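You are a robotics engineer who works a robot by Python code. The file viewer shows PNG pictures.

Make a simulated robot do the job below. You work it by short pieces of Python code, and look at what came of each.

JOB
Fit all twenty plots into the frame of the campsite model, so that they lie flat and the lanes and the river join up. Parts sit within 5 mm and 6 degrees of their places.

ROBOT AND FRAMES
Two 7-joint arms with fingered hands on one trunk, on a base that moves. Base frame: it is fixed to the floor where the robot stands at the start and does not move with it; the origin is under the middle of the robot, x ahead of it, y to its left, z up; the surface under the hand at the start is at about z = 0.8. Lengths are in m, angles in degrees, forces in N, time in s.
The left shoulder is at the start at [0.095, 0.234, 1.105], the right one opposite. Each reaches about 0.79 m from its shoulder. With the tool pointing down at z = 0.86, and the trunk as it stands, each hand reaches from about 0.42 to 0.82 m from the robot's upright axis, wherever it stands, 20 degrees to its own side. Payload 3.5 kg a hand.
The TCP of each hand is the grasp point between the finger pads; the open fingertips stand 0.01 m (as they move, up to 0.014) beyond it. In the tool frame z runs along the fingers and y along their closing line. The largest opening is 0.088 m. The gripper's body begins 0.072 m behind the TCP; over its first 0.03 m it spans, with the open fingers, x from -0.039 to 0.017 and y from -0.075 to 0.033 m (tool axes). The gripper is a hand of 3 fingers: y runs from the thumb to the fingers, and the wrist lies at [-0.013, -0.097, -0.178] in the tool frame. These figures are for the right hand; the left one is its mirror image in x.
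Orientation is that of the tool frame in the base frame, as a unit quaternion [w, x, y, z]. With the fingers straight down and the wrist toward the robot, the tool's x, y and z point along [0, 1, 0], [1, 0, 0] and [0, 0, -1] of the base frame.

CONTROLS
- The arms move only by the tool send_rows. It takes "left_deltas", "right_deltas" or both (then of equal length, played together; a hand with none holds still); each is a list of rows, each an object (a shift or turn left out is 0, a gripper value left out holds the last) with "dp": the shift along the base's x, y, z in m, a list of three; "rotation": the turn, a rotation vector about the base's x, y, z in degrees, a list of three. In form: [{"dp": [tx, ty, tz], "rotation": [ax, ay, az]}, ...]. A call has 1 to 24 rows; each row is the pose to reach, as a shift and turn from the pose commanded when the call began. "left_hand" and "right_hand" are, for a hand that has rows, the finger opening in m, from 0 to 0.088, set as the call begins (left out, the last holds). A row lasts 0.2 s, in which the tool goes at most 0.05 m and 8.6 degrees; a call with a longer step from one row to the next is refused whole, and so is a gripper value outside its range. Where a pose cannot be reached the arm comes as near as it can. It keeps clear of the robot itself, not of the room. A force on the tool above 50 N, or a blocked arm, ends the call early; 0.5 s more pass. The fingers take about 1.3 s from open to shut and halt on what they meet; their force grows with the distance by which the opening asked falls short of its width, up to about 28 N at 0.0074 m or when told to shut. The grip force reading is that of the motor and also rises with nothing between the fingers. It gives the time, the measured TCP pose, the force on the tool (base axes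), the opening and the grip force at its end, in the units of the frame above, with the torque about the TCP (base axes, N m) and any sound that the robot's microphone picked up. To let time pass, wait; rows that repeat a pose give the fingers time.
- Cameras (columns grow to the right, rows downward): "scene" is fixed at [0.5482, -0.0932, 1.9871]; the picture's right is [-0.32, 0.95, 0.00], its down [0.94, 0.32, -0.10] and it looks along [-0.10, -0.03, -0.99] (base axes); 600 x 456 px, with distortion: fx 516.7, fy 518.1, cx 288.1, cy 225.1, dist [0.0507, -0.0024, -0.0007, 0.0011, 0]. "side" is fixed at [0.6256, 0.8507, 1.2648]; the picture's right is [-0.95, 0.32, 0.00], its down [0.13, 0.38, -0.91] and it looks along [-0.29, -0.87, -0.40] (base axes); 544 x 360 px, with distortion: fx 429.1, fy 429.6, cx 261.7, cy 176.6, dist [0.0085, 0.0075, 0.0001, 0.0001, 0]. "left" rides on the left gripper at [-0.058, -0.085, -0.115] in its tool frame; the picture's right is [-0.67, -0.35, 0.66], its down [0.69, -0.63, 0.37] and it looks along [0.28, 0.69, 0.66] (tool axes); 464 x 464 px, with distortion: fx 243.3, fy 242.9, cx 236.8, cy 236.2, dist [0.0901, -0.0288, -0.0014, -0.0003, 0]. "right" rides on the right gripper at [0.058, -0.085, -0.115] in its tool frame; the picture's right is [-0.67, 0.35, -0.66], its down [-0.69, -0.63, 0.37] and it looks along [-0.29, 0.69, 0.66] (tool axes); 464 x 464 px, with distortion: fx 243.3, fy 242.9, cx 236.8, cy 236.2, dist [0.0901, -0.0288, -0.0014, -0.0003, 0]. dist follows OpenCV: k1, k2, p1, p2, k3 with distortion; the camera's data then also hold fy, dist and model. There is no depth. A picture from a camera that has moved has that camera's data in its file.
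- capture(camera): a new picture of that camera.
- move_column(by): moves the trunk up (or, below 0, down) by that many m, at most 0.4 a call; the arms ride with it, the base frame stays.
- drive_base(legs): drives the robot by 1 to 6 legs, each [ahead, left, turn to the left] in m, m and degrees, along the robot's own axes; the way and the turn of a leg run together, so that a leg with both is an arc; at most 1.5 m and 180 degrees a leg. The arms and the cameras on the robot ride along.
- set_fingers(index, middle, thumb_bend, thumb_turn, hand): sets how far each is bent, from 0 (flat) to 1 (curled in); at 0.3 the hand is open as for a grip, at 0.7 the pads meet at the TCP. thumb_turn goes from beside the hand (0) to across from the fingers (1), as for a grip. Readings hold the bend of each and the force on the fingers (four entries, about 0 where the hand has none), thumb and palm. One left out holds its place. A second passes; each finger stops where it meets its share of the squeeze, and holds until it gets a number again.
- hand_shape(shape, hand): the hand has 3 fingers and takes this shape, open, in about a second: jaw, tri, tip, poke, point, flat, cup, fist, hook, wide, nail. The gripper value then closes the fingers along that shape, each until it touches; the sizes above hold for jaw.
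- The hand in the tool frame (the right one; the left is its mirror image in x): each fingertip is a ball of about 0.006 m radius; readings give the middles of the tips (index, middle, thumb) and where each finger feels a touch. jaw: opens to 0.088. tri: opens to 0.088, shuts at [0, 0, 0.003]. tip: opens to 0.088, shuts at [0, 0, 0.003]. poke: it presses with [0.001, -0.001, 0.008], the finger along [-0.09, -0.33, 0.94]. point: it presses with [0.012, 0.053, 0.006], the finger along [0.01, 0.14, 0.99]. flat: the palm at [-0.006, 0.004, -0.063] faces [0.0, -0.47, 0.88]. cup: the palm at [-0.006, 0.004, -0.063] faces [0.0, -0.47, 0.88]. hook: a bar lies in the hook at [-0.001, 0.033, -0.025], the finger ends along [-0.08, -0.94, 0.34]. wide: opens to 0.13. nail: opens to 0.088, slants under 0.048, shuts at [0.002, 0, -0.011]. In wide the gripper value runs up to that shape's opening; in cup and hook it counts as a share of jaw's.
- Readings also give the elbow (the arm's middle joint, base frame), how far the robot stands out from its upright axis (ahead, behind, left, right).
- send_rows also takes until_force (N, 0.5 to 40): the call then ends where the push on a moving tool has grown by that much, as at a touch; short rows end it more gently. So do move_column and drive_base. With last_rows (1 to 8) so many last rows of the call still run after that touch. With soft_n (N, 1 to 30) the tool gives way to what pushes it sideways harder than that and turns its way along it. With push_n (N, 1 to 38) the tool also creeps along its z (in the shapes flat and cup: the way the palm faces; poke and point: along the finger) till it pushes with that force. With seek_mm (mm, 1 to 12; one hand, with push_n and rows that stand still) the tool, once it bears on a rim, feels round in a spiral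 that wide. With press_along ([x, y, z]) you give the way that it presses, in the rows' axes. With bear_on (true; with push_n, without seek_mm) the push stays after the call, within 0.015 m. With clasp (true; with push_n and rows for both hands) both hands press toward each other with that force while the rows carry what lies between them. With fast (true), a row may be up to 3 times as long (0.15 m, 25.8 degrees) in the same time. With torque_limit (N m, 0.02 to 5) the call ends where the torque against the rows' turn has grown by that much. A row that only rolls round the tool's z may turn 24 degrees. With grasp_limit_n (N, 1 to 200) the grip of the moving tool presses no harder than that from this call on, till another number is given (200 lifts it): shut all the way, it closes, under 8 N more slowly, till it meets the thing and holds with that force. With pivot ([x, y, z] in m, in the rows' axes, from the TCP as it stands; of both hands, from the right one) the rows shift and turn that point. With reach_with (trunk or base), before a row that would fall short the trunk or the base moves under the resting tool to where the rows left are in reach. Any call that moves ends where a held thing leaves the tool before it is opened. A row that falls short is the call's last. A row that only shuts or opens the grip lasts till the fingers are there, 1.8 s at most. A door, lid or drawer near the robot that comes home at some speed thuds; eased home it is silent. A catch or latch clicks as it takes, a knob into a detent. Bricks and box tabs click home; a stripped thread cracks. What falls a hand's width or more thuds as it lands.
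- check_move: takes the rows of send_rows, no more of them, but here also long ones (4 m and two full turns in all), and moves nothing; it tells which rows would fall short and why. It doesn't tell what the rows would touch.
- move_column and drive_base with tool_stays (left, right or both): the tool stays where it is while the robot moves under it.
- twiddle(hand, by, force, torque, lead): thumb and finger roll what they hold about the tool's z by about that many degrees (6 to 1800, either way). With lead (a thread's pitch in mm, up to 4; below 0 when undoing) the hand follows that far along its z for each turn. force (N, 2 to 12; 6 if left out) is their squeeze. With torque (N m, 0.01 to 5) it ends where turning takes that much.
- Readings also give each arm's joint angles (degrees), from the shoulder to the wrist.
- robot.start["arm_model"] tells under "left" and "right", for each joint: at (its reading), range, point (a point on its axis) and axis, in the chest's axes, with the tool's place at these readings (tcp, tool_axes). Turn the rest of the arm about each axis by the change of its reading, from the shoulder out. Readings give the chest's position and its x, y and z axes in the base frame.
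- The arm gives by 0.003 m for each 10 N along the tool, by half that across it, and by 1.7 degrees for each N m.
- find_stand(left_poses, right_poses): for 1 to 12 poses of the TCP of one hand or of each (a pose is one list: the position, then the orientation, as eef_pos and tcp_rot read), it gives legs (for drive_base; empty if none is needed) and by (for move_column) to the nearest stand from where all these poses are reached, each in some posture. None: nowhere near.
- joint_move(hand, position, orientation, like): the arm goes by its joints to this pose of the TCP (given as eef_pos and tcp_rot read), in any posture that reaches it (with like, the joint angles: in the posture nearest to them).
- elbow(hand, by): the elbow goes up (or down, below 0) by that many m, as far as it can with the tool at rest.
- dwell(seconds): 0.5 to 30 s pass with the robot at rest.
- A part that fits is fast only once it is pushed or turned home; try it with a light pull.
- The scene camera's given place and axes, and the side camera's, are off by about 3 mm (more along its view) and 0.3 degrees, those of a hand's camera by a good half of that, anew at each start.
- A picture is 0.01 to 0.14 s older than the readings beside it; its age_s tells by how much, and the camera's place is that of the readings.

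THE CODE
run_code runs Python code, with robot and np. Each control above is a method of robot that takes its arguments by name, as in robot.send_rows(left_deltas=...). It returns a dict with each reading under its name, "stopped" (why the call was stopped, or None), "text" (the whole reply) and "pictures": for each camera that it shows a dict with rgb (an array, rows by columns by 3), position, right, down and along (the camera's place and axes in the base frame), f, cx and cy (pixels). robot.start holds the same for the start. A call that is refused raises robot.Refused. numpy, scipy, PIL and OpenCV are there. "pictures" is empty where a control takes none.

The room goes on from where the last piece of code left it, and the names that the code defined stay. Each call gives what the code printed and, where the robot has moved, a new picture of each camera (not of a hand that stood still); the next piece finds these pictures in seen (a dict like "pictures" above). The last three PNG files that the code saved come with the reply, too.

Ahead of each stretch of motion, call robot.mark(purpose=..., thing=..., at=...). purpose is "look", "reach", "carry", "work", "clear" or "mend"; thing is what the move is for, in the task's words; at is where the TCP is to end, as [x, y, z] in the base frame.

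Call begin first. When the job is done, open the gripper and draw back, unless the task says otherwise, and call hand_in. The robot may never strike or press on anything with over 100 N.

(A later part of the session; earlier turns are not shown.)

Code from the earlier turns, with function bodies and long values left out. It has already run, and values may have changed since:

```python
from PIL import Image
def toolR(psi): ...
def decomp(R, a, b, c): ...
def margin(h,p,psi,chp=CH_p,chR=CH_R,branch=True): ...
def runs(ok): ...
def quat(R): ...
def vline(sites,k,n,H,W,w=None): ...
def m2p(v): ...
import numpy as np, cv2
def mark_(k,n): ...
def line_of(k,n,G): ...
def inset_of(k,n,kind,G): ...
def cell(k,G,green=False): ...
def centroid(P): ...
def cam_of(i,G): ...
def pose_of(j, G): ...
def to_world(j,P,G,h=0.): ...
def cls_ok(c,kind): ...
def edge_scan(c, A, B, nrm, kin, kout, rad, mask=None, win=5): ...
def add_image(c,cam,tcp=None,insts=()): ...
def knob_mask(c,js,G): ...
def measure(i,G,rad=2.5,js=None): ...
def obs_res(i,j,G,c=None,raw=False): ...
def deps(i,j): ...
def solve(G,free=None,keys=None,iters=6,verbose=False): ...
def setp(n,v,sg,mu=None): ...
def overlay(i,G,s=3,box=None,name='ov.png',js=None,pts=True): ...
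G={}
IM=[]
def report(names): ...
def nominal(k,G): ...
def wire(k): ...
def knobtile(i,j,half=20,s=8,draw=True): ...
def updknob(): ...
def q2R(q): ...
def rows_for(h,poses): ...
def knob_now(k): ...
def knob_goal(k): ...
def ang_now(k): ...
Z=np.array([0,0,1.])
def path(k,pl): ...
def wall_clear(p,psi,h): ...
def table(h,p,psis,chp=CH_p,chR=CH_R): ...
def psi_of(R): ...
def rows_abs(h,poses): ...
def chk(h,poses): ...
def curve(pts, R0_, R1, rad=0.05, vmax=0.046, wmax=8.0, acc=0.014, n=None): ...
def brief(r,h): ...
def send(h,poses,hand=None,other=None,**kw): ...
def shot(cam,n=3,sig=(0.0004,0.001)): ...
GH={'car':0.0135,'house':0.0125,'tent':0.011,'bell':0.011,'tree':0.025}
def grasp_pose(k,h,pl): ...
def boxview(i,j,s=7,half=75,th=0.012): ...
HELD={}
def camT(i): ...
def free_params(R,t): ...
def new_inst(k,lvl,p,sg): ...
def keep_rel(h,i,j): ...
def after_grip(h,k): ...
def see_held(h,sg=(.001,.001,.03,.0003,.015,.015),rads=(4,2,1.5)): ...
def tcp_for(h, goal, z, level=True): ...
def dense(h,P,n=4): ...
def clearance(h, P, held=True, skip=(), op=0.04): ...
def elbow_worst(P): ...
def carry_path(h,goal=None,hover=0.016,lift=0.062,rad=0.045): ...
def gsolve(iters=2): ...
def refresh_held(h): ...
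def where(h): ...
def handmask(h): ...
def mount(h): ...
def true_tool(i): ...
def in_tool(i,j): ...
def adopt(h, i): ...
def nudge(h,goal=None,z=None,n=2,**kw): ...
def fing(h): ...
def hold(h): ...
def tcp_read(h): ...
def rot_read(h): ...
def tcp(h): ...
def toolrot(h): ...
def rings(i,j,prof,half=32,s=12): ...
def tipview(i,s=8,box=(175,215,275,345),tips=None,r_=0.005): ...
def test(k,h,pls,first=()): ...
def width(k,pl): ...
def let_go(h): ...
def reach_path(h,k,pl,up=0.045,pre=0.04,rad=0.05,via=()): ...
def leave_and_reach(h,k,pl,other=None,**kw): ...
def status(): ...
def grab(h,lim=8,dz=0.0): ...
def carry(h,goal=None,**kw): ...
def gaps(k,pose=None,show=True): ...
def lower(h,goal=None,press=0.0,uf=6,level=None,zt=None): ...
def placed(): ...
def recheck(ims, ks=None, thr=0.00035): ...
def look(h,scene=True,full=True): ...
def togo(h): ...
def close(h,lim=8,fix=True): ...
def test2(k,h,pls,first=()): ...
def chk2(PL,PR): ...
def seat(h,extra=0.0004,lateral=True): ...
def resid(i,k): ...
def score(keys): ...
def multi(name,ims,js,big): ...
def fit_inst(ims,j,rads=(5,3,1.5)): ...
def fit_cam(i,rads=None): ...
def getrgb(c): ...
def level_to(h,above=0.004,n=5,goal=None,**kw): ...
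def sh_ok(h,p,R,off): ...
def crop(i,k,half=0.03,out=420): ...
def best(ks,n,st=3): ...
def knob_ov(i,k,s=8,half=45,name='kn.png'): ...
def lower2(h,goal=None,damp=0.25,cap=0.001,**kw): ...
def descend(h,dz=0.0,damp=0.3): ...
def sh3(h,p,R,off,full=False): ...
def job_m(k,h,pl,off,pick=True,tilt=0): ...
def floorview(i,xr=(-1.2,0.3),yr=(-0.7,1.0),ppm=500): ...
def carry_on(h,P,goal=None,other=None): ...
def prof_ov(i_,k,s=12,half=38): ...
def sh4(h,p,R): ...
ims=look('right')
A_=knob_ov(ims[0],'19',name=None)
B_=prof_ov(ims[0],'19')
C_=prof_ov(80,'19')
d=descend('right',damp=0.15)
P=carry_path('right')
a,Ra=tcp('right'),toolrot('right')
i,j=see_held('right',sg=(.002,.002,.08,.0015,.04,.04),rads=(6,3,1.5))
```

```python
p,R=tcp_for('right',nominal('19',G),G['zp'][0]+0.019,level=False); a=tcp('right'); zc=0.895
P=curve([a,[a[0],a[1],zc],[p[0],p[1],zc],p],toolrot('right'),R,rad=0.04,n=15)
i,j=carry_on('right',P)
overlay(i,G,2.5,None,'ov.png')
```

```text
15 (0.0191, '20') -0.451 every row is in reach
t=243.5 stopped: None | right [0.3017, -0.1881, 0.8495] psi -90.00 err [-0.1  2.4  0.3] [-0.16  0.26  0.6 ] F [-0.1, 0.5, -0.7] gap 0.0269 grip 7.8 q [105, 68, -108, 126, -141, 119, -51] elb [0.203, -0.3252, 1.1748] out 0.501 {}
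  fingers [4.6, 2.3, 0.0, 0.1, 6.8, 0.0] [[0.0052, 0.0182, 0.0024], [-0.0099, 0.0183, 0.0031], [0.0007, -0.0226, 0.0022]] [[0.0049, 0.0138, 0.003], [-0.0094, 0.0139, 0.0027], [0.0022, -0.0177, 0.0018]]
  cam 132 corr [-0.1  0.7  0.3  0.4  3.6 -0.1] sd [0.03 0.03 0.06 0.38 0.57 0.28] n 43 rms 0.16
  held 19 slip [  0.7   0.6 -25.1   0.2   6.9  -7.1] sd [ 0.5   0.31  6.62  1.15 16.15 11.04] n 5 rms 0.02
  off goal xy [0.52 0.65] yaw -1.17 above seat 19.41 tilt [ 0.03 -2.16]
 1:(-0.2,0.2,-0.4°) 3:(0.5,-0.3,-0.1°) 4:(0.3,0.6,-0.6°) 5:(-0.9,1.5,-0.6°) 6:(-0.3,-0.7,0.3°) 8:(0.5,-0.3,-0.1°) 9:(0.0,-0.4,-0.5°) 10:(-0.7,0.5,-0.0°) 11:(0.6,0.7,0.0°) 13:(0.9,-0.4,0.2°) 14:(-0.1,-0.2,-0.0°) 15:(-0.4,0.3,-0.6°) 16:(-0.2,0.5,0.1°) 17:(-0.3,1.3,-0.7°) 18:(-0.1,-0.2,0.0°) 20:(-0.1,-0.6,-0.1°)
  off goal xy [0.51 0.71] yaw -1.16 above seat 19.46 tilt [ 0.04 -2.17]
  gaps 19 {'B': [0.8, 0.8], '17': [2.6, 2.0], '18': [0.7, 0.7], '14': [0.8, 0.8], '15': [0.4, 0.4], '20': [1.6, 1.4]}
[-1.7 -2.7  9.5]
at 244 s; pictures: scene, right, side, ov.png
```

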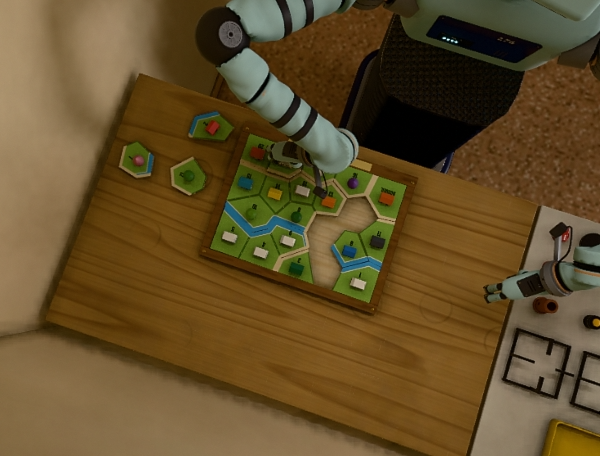

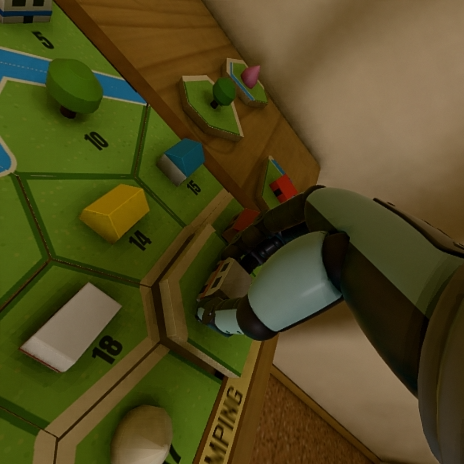

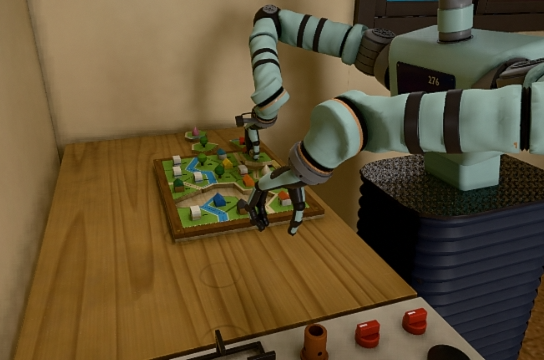

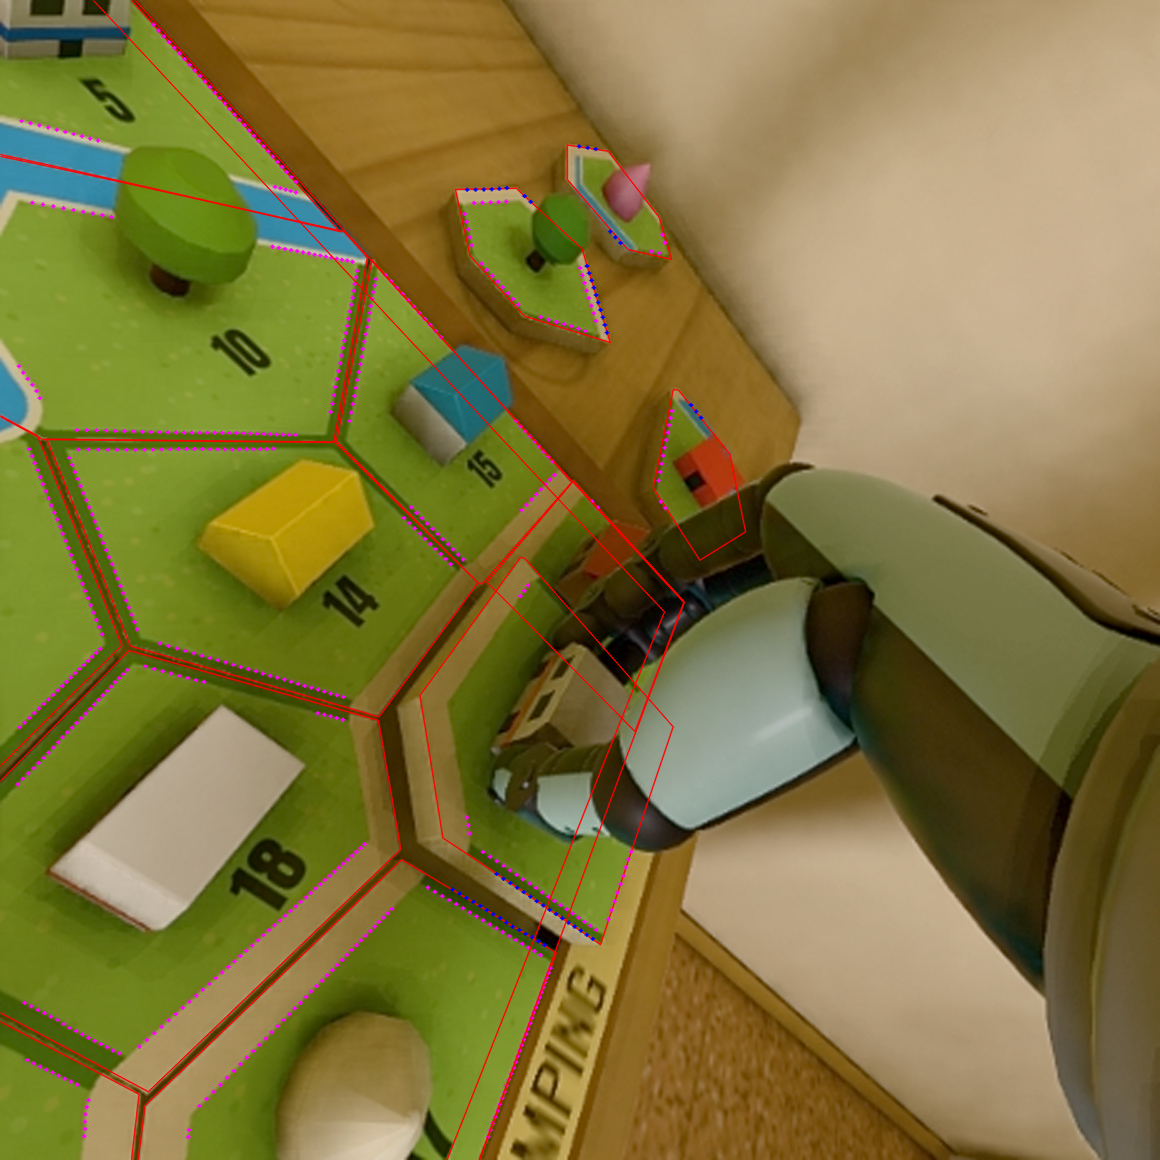

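```python
def refit_bright(h,gain=1.9):
    i,j=HELD[h]['i'],HELD[h]['j']; sp=IM[i]['spl']; IM[i]['spl']=[x*gain for x in sp]
    s,n,rms=fit_inst([i],j,(3,2,1.5)); IM[i]['spl']=sp; keep_rel(h,i,j); print('  sd',(s*1000).round(2),'n',n,'rms %.2f'%rms); where(h); print('  knob in tool',(in_tool(i,j)*1000).round(1))
refit_bright('right')
overlay(i,G,5,(130,200,300,400),'ov.png')
```

```text
sd [ 0.5   0.31  6.61  1.15 16.14 11.04] n 5 rms 0.02
  off goal xy [0.5 0.7] yaw -1.16 above seat 19.45 tilt [ 0.04 -2.17]
  knob in tool [-1.7 -2.7  9.5]
at 244 s; pictures: ov.png
```

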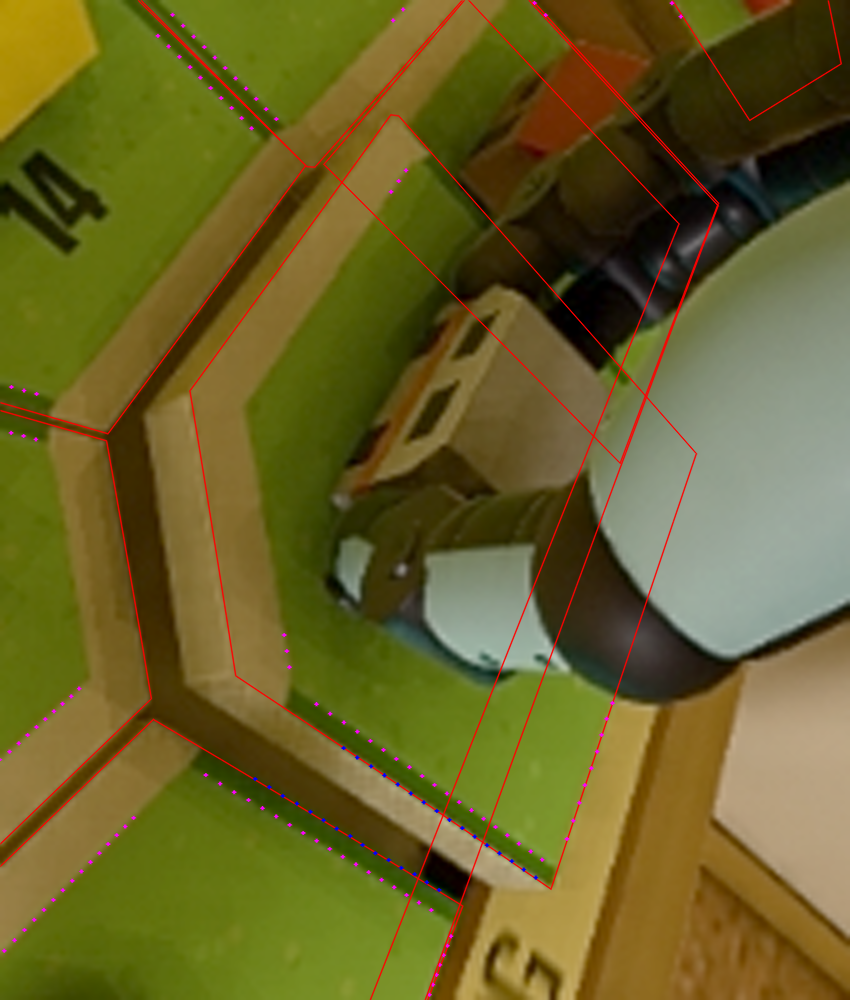

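```python
cls0=cls_ok
def cls_loose(c,kind):
    r,g,b=c[...,0]+1,c[...,1]+1,c[...,2]+1
    if kind=='l': return (r>=1.05*g)&(g>1.03*b)&(b>0.12*r)&(r>35)
    if kind=='g': return (g>1.02*r)&(g>1.45*b)&(g>22)&(r>0.5*g)
    return cls0(c,kind)
def refit_loose(h):
    global cls_ok
    cls_ok=cls_loose
    try: refit_bright(h,1.5)
    finally: cls_ok=cls0
refit_loose('right')
overlay(i,G,5,(130,200,300,400),'ov.png')
```

```text
sd [ 0.32  0.21  5.95  0.8  15.23  7.26] n 5 rms 0.09
  off goal xy [0.66 0.77] yaw -1.28 above seat 19.66 tilt [ 0.1  -2.12]
  knob in tool [-1.6 -2.7  9.4]
at 244 s; pictures: ov.png
```

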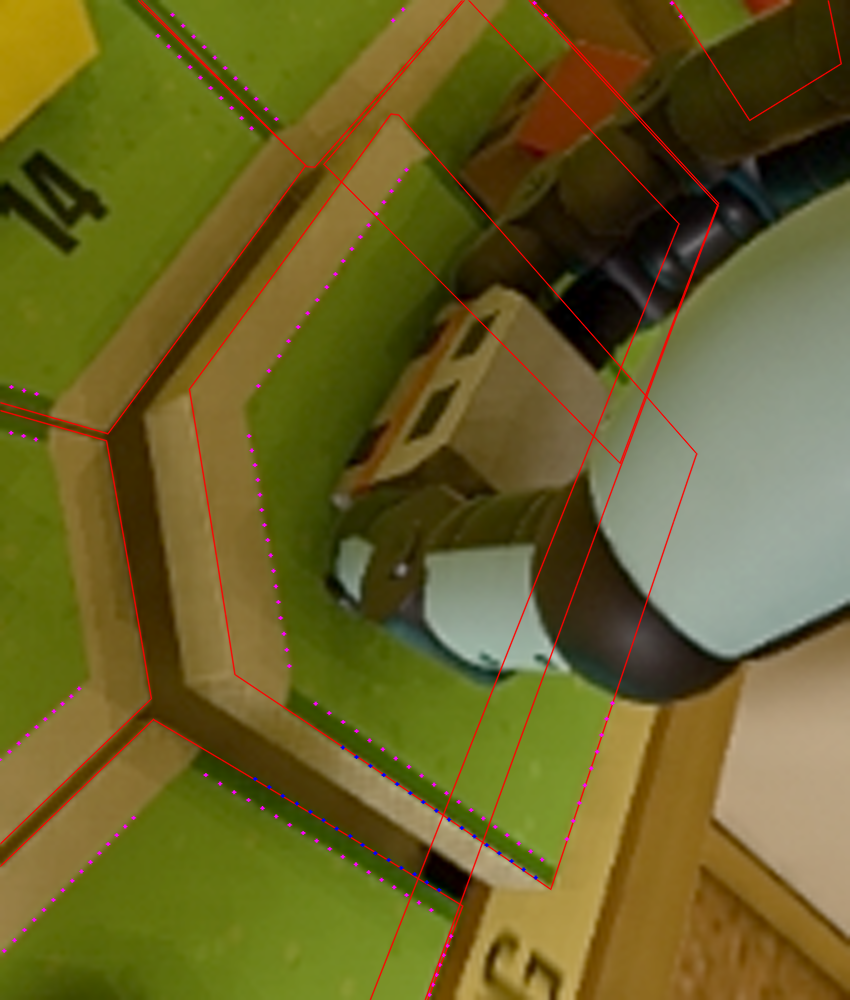

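```python
goal=nominal('19',G)+[-0.0001,0.0002,0]
i,j=lower2('right',goal,damp=0.2,cap=0.001); refit_loose('right'); gaps('19')
overlay(i,G,5,(130,200,300,400),'ov.png')
```

```text
every row is in reach
t=245.1 stopped: None | right [0.3012, -0.1884, 0.8312] psi -89.08 err [-0.4  2.4  2.5] [-0.03 -0.02  0.24] F [0.5, -0.5, 3.4] gap 0.0265 grip 7.8 q [102, 66, -108, 124, -141, 117, -52] elb [0.2082, -0.3204, 1.1598] out 0.497 {}
  fingers [7.1, 2.3, 0.0, 0.1, 7.3, 0.1] [[0.0034, 0.0177, 0.0029], [-0.0099, 0.0183, 0.0031], [0.0007, -0.0226, 0.0022]] [[0.0054, 0.0145, 0.0047], [-0.0086, 0.0138, 0.0031], [0.0012, -0.0182, 0.0019]]
  cam 133 corr [-0.7  0.9 -0.2 -1.6  0.2  0. ] sd [0.02 0.02 0.05 0.33 0.52 0.25] n 43 rms 0.14
  held 19 slip [ 0.1  0.1  1.7 -0.3  0.1  3.2] sd [ 1.21  0.58 10.29  1.   12.96 24.01] n 4 rms 0.06
  off goal xy [-0.48  0.79] yaw -0.20 above seat 0.15 tilt [0.25 0.15]
  gaps 19 {'B': [0.2, 0.5], '17': [1.6, 1.2], '18': [0.3, 0.5], '14': [1.3, 1.4], '15': [1.3, 1.3], '20': [2.3, 2.3]}
  knob in tool [-1.5 -2.8  9.6]
  sd [0.17 0.17 5.13 0.27 5.65 5.08] n 6 rms 0.06
  off goal xy [-0.68  0.76] yaw -0.18 above seat 0.09 tilt [ 0.47 -0.24]
  knob in tool [-1.7 -2.8  9.6]
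  gaps 19 {'B': [0.0, 0.3], '17': [1.6, 1.2], '18': [0.5, 0.6], '14': [1.5, 1.6], '15': [1.4, 1.4], '20': [2.2, 2.3]}
at 245 s; pictures: scene, right, side, ov.png
```

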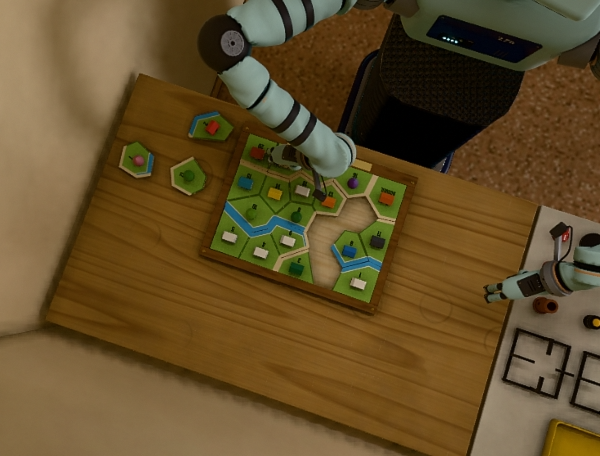

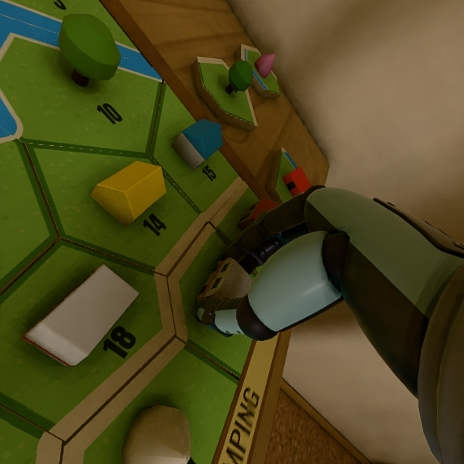

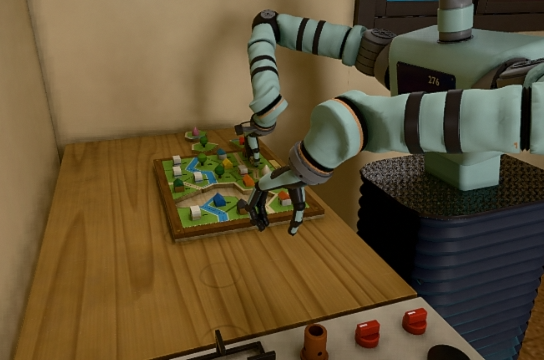

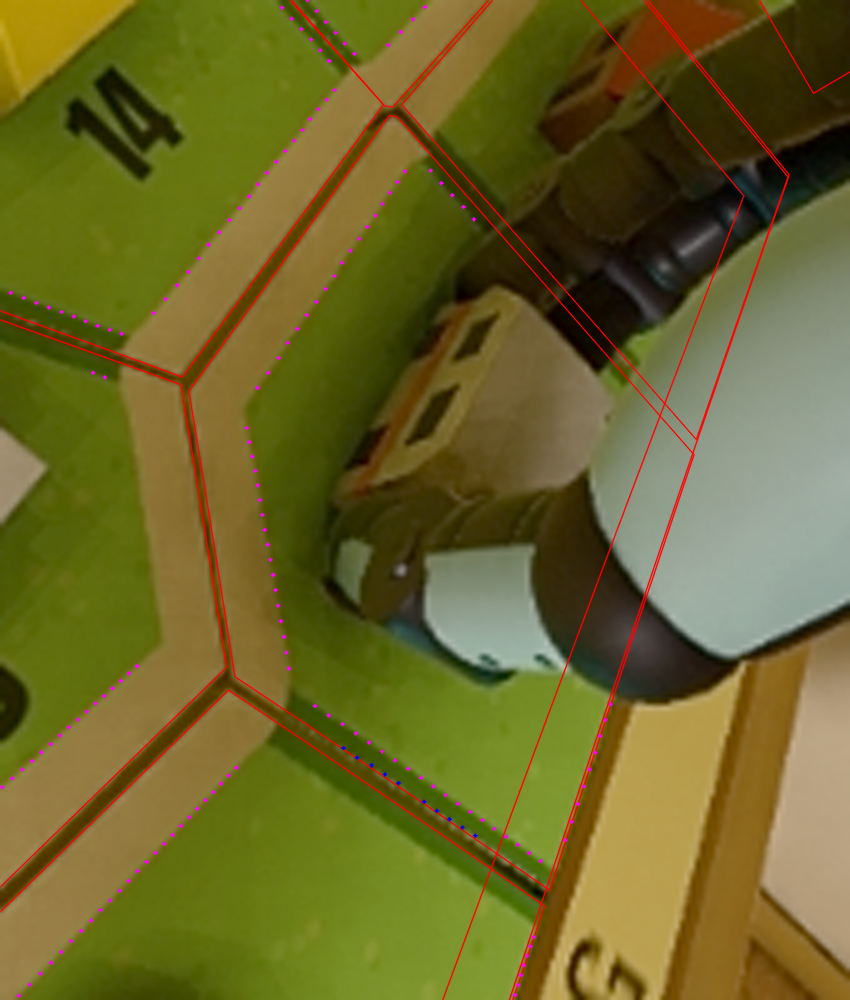

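```python
adopt('right',i); GH['tent']=0.0108
P,p,R=reach_path('right','2',-90); g_=knob_goal('2')+Z*GH['tent']
print(len(P),chk('right',P[::2]+[(p,R),(p+Z*0.07,R),(g_+Z*0.06,toolR(-90)),(g_,toolR(-90))]))
r=leave_and_reach('right','2',-90)
ims=look('right'); togo('right'); A_=knob_ov(ims[0],'2')
```

```text
15 every row is in reach
15 every row is in reach (0.0169, '20') -0.509
t=250.6 stopped: None | right [0.2739, -0.375, 0.8434] psi -15.27 err [-2.5  1.1 -2.3] [-0.13  0.01  0.37] F [0.1, -0.4, -0.2] gap 0.0453 grip 0.0 q [108, 123, -129, 127, -146, 40, -124] elb [-0.0601, -0.4259, 1.1753] out 0.59 {}
  cam 134 corr [ 0.2  0.1  0.6 -0.4  0.8 -0.6] sd [0.05 0.08 0.11 0.74 0.66 0.54] n 29 rms 0.19
 1:(-0.2,0.2,-0.4°) 3:(0.5,-0.3,-0.1°) 4:(0.3,0.7,-0.6°) 5:(-0.9,1.5,-0.6°) 6:(-0.3,-0.7,0.3°) 8:(0.5,-0.3,-0.1°) 9:(0.0,-0.4,-0.5°) 10:(-0.6,0.5,-0.0°) 11:(0.6,0.7,0.0°) 13:(0.8,-0.4,0.2°) 14:(0.0,-0.2,0.0°) 15:(-0.5,0.2,-0.6°) 16:(-0.2,0.6,0.1°) 17:(-0.3,1.3,-0.6°) 18:(-0.1,-0.2,0.1°) 19:(-0.6,0.4,-0.3°) 20:(-0.1,-0.5,-0.2°)
  to go (tool axes, mm) [ 0.9  0.3 21.7] turn [ 0.1 -0.1 -0.2]
at 251 s; pictures: scene, right, side, kn.png
```

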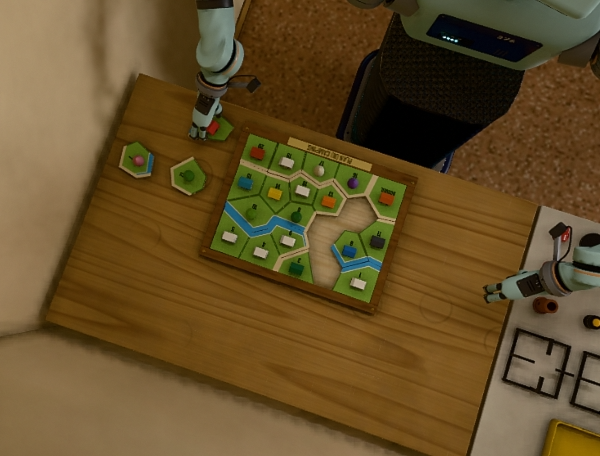

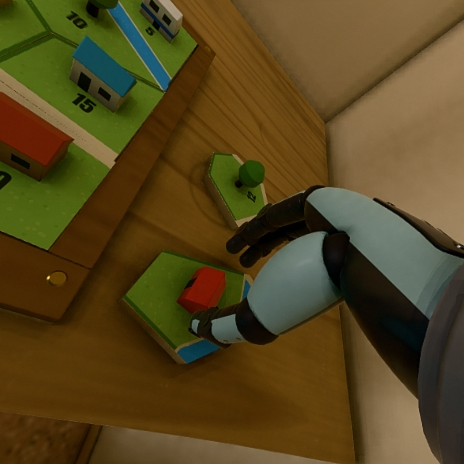

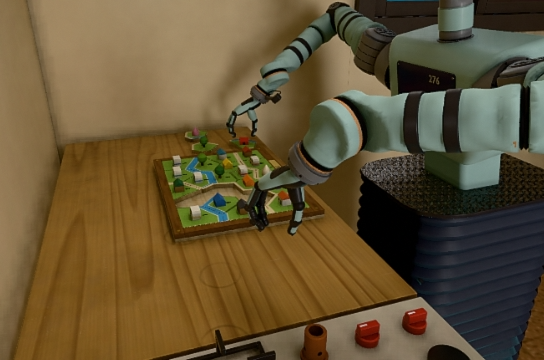

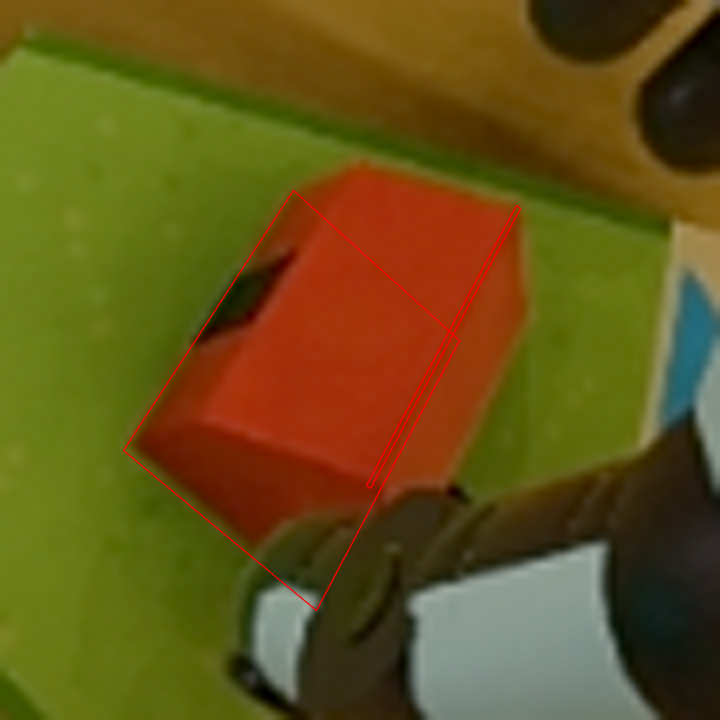

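```python
d=descend('right',damp=0.15)
assert np.abs(d).max()<0.003
i,j=close('right')
overlay(i,G,4,(80,190,300,420),'ov.png')
P=carry_path('right'); print(len(P),chk('right',P+[(P[-1][0]-Z*0.019,P[-1][1])]),clearance('right',P,op=0.029),elbow_worst(P))
```

```text
t=251.6 stopped: None | right [0.2761, -0.3739, 0.8248] psi -15.28 err [-0.8  1.6  0.7] [-0.09 -0.21  0.56] F [-0.2, -0.1, -0.4] gap 0.0453 grip 0.1 q [100, 120, -125, 126, -152, 36, -114] elb [-0.0438, -0.4246, 1.1788] out 0.591 {}
  cam 136 corr [-1.  -2.  -1.  -1.   1.9  0.1] sd [0.06 0.06 0.1  0.7  0.6  0.48] n 24 rms 0.14
  to go (tool axes, mm) [-0.4 -0.2  1.4] turn [-0.2  0.3 -0.1]
t=253.1 stopped: None | right [0.2764, -0.3754, 0.8232] psi -15.78 err [-0.2  0.4  0.5] [0.06 0.19 0.16] F [-0.3, -0.6, 0.7] gap 0.0224 grip 8.2 q [100, 119, -125, 126, -152, 37, -114] elb [-0.0412, -0.4237, 1.1783] out 0.592 {}
  fingers [5.3, 2.3, 0.0, 0.1, 7.5, 0.1] [[0.0051, 0.0152, 0.0041], [-0.0091, 0.0162, 0.0029], [-0.0003, -0.0202, 0.0034]] [[0.0051, 0.0118, 0.0041], [-0.0087, 0.0118, 0.0033], [-0.0002, -0.016, 0.0035]]
  cam 137 corr [0.5 0.4 0.1 0.9 1.1 0.1] sd [0.1  0.09 0.14 0.75 0.76 0.75] n 19 rms 0.12
  held 2 moved [ 0.9 -0.6] turn -0.11 dz 0.04 tilt [-0.02  0.12] sd [0.1  0.14 3.16 0.17 7.16 4.75] n 7 rms 0.10 knob in tool [-3.  -2.4 10.6]
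16 every row is in reach (0.0157, '6') -0.509
at 253 s; pictures: scene, right, side, ov.png
```

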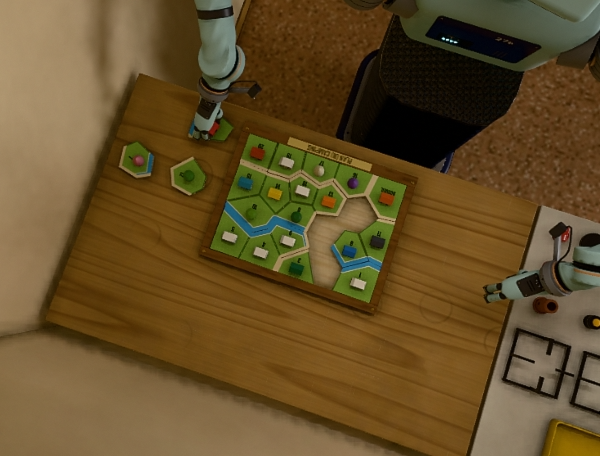

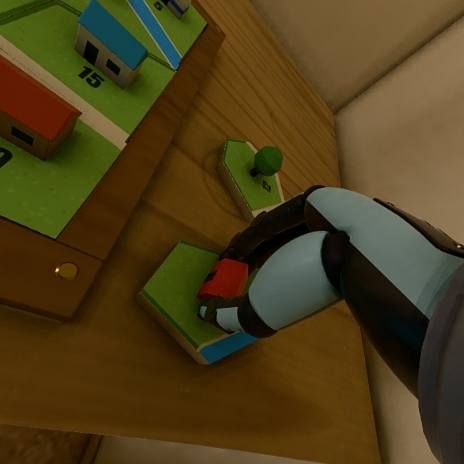

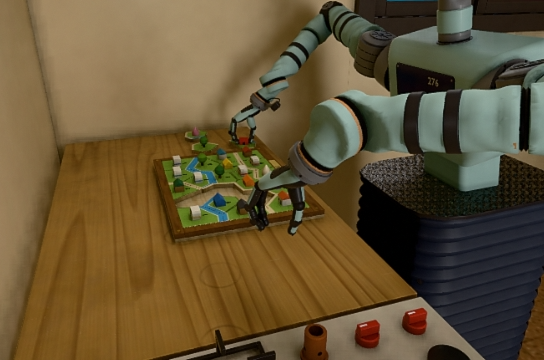

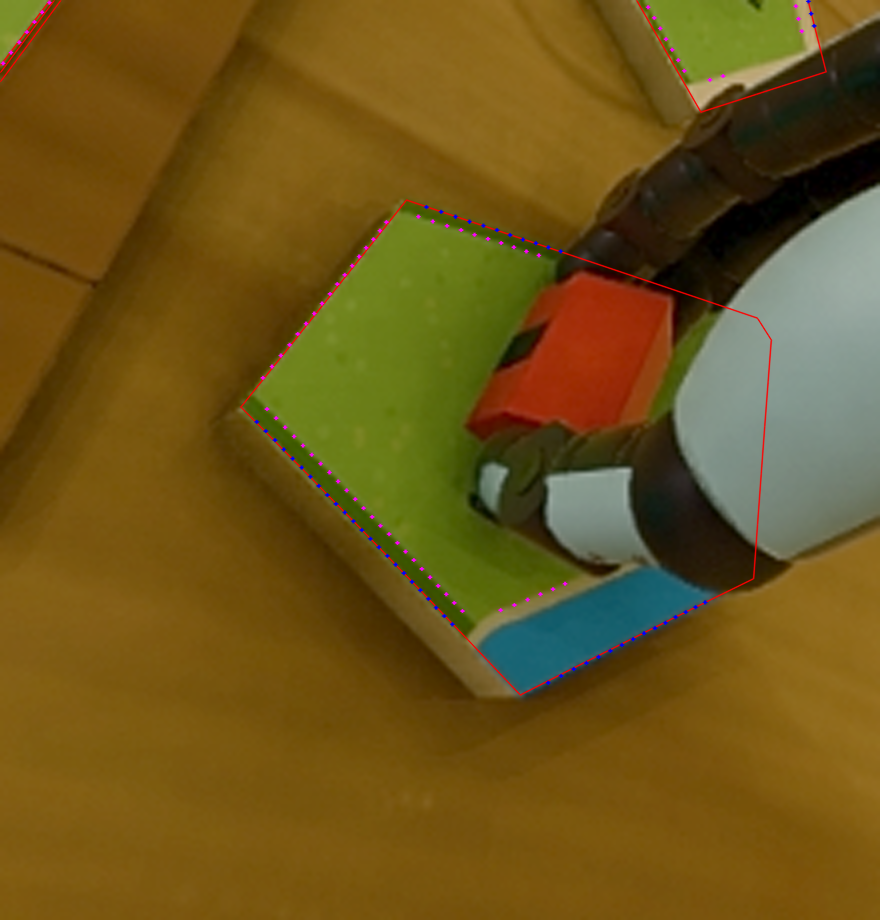

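```python
P=carry_path('right',lift=0.068)
a=tcp('right'); P=[(a+Z*0.002,toolrot('right'))]+P
i,j=carry_on('right',P)
overlay(i,G,2.5,None,'ov.png')
```

```text
17 (0.0157, '6') -0.509 every row is in reach
t=257.6 stopped: None | right [0.5002, -0.0311, 0.85] psi -90.00 err [-2.4  1.6  0.2] [-0.12  0.06  0.43] F [0.7, 0.3, -0.7] gap 0.021 grip 8.1 q [105, 24, -102, 55, -134, 121, -81] elb [0.281, -0.1208, 1.1222] out 0.303 {}
  fingers [5.0, 2.7, 0.0, 0.0, 7.6, 0.1] [[0.0046, 0.0147, 0.0038], [-0.0101, 0.0158, 0.0035], [-0.001, -0.0198, 0.0032]] [[0.0052, 0.0114, 0.0041], [-0.0096, 0.0123, 0.0025], [-0.0011, -0.0158, 0.0029]]
  cam 138 corr [-0.8  0.5 -0.9  0.1 -0.5  0.8] sd [0.06 0.06 0.12 0.51 0.56 0.43] n 30 rms 0.15
  held 2 slip [-0.6 -0.5  4.4 -0.4  0.7 -9.6] sd [0.15 0.17 3.48 0.24 8.25 9.66] n 6 rms 0.19
  off goal xy [-1.91 -0.49] yaw 0.45 above seat 18.52 tilt [-0.19 -0.47]
 1:(-0.0,0.3,-0.6°) 3:(0.5,-0.3,-0.1°) 4:(0.2,0.7,-0.6°) 5:(-0.9,1.5,-0.6°) 6:(-0.3,-0.7,0.3°) 8:(0.5,-0.2,-0.1°) 9:(0.0,-0.4,-0.5°) 10:(-0.7,0.5,-0.0°) 11:(0.6,0.7,0.0°) 13:(0.8,-0.4,0.2°) 14:(0.1,-0.2,0.0°) 15:(-0.5,0.2,-0.6°) 16:(-0.2,0.6,0.1°) 17:(-0.3,1.3,-0.6°) 18:(-0.1,-0.2,0.1°) 19:(-0.6,0.4,-0.3°) 20:(-0.1,-0.5,-0.3°)
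  off goal xy [-1.8  -0.41] yaw 0.44 above seat 18.65 tilt [-0.13 -0.46]
  gaps 2 {'1': [1.3, 0.8], 'T': [0.8, 0.8], '3': [1.4, 1.3], '9': [1.2, 1.2], '6': [0.6, 0.9]}
[-3.7 -2.  10.9]
at 258 s; pictures: scene, right, side, ov.png
```

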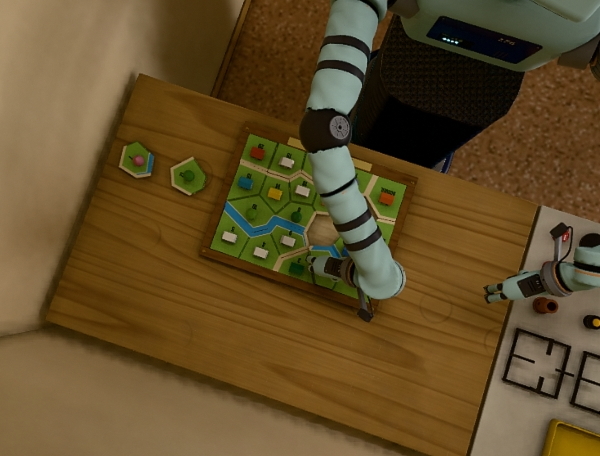

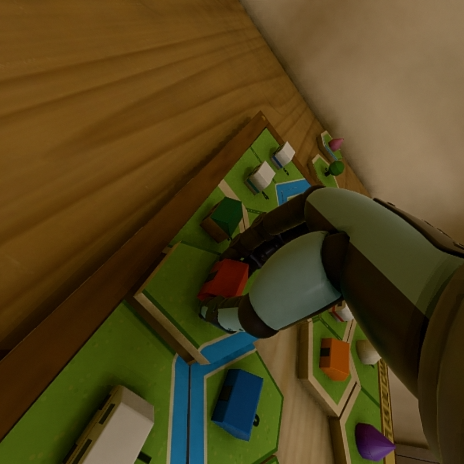

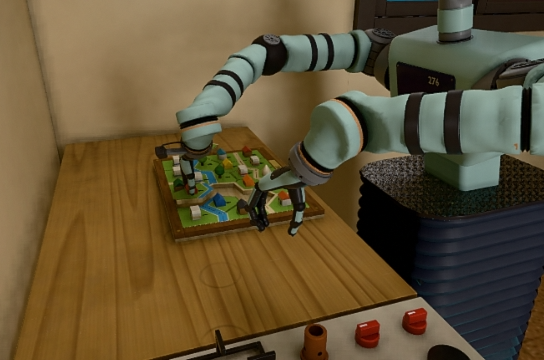

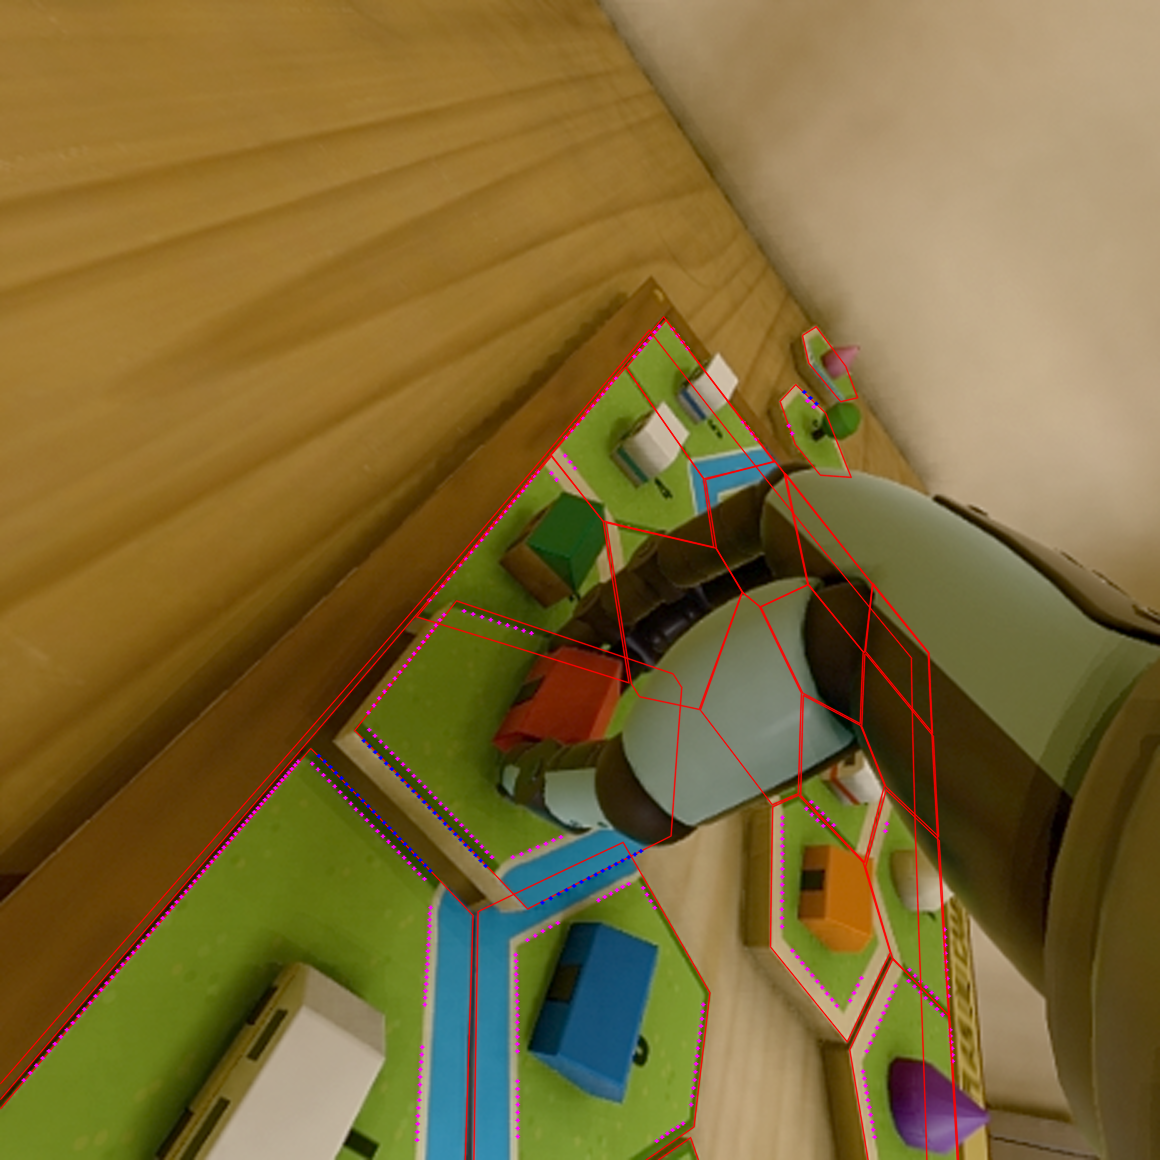

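```python
goal=nominal('2',G)+[0.0001,-0.0001,0]
i,j=lower2('right',goal,damp=0.15,cap=0.001)
overlay(i,G,5,(110,200,300,400),'ov.png')
```

```text
every row is in reach
t=259.0 stopped: None | right [0.5027, -0.0315, 0.831] psi -90.57 err [-1.5  1.   0.4] [-0.24  0.07  0.3 ] F [0.5, 0.6, 1.2] gap 0.0208 grip 8.2 q [103, 22, -102, 52, -134, 120, -80] elb [0.2802, -0.1136, 1.1028] out 0.3 {}
  fingers [4.9, 3.0, 0.1, 0.1, 8.2, 0.1] [[0.0041, 0.0147, 0.0036], [-0.0101, 0.0158, 0.0035], [-0.001, -0.0198, 0.0032]] [[0.0038, 0.0123, 0.0034], [-0.0098, 0.012, 0.0028], [-0.0007, -0.016, 0.0029]]
  cam 139 corr [ 0.2 -0.4  1.4 -0.7  0.1 -0.2] sd [0.07 0.1  0.12 0.47 0.53 0.52] n 28 rms 0.09
  held 2 slip [ 0.1  0.5 -3.6  0.   4.3 -0.2] sd [0.15 0.16 3.38 0.21 7.41 9.23] n 7 rms 0.09
  off goal xy [0.2  0.28] yaw -0.25 above seat -0.32 tilt [ 0.02 -0.42]
  gaps 2 {'1': [1.0, 0.7], 'T': [0.5, 0.7], '3': [1.4, 1.7], '9': [1.6, 1.6], '6': [0.4, 1.0]}
  knob in tool [-3.6 -2.5 10.8]
at 259 s; pictures: scene, right, side, ov.png
```

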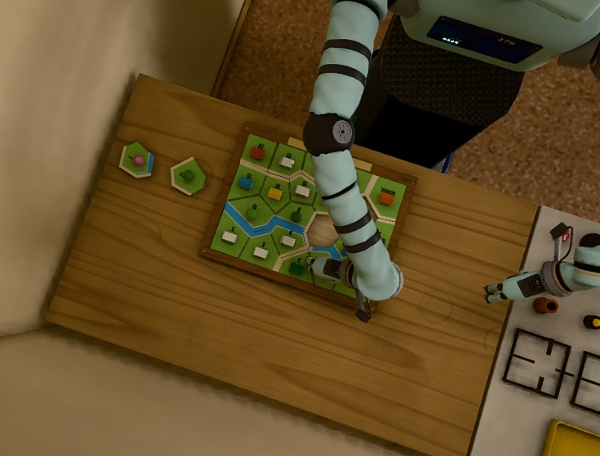

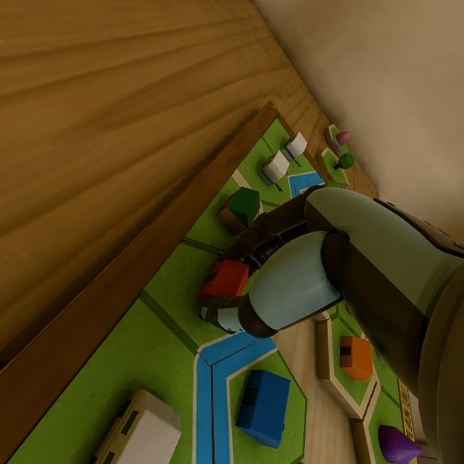

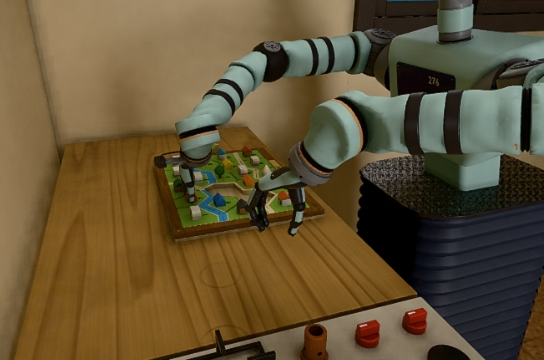

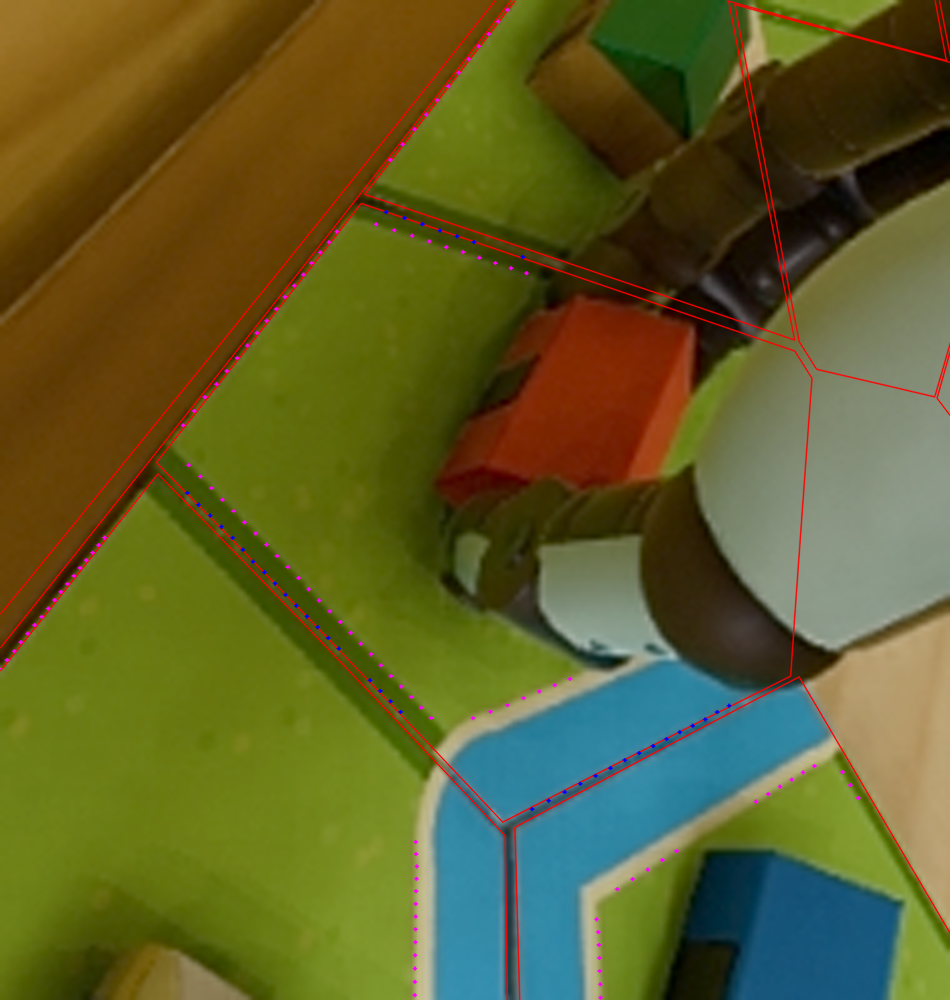

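```python
adopt('right',i); GH['bell']=0.0101
P,p,R=reach_path('right','7',-125); g_=knob_goal('7')+Z*GH['bell']
print(len(P),chk('right',P[::2]+[(p,R),(p+Z*0.07,R),(g_+Z*0.06,toolR(-125)),(g_,toolR(-125))]),min(wall_clear(p_,psi_of(R_),'right') for p_,R_ in P))
r=leave_and_reach('right','7',-125)
ims=look('right'); togo('right'); A_=knob_ov(ims[0],'7')
```

```text
16 every row is in reach 0.047441340640830956
16 every row is in reach (0.0112, '3') -0.5
t=264.8 stopped: None | right [0.4028, -0.5102, 0.8451] psi -38.56 err [-0.4  1.9 -0.9] [-0.1   0.02  0.31] F [-0.7, 0.2, 0.0] gap 0.0413 grip 0.2 q [86, 99, -105, 85, -118, 40, -128] elb [0.0661, -0.4179, 1.1597] out 0.658 {}
  cam 140 corr [-0.6 -1.4  0.4 -0.5  0.4 -1.2] sd [0.07 0.05 0.13 1.31 1.38 0.6 ] n 17 rms 0.14
 1:(-0.0,0.4,-0.5°) 2:(0.1,0.1,-0.7°) 3:(0.5,-0.2,-0.1°) 4:(0.2,0.6,-0.6°) 5:(-0.9,1.5,-0.6°) 6:(-0.4,-0.7,0.3°) 8:(0.5,-0.3,-0.1°) 9:(0.0,-0.4,-0.5°) 10:(-0.6,0.5,-0.0°) 11:(0.6,0.7,0.0°) 13:(0.8,-0.4,0.2°) 14:(0.1,-0.2,0.0°) 15:(-0.5,0.2,-0.6°) 16:(-0.2,0.5,0.1°) 17:(-0.3,1.3,-0.6°) 18:(-0.1,-0.2,0.1°) 19:(-0.6,0.4,-0.4°) 20:(-0.1,-0.5,-0.3°)
  to go (tool axes, mm) [-1.4 -0.3 23.2] turn [-0.1 -0.1 -0.1]
at 265 s; pictures: scene, right, side, kn.png
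```

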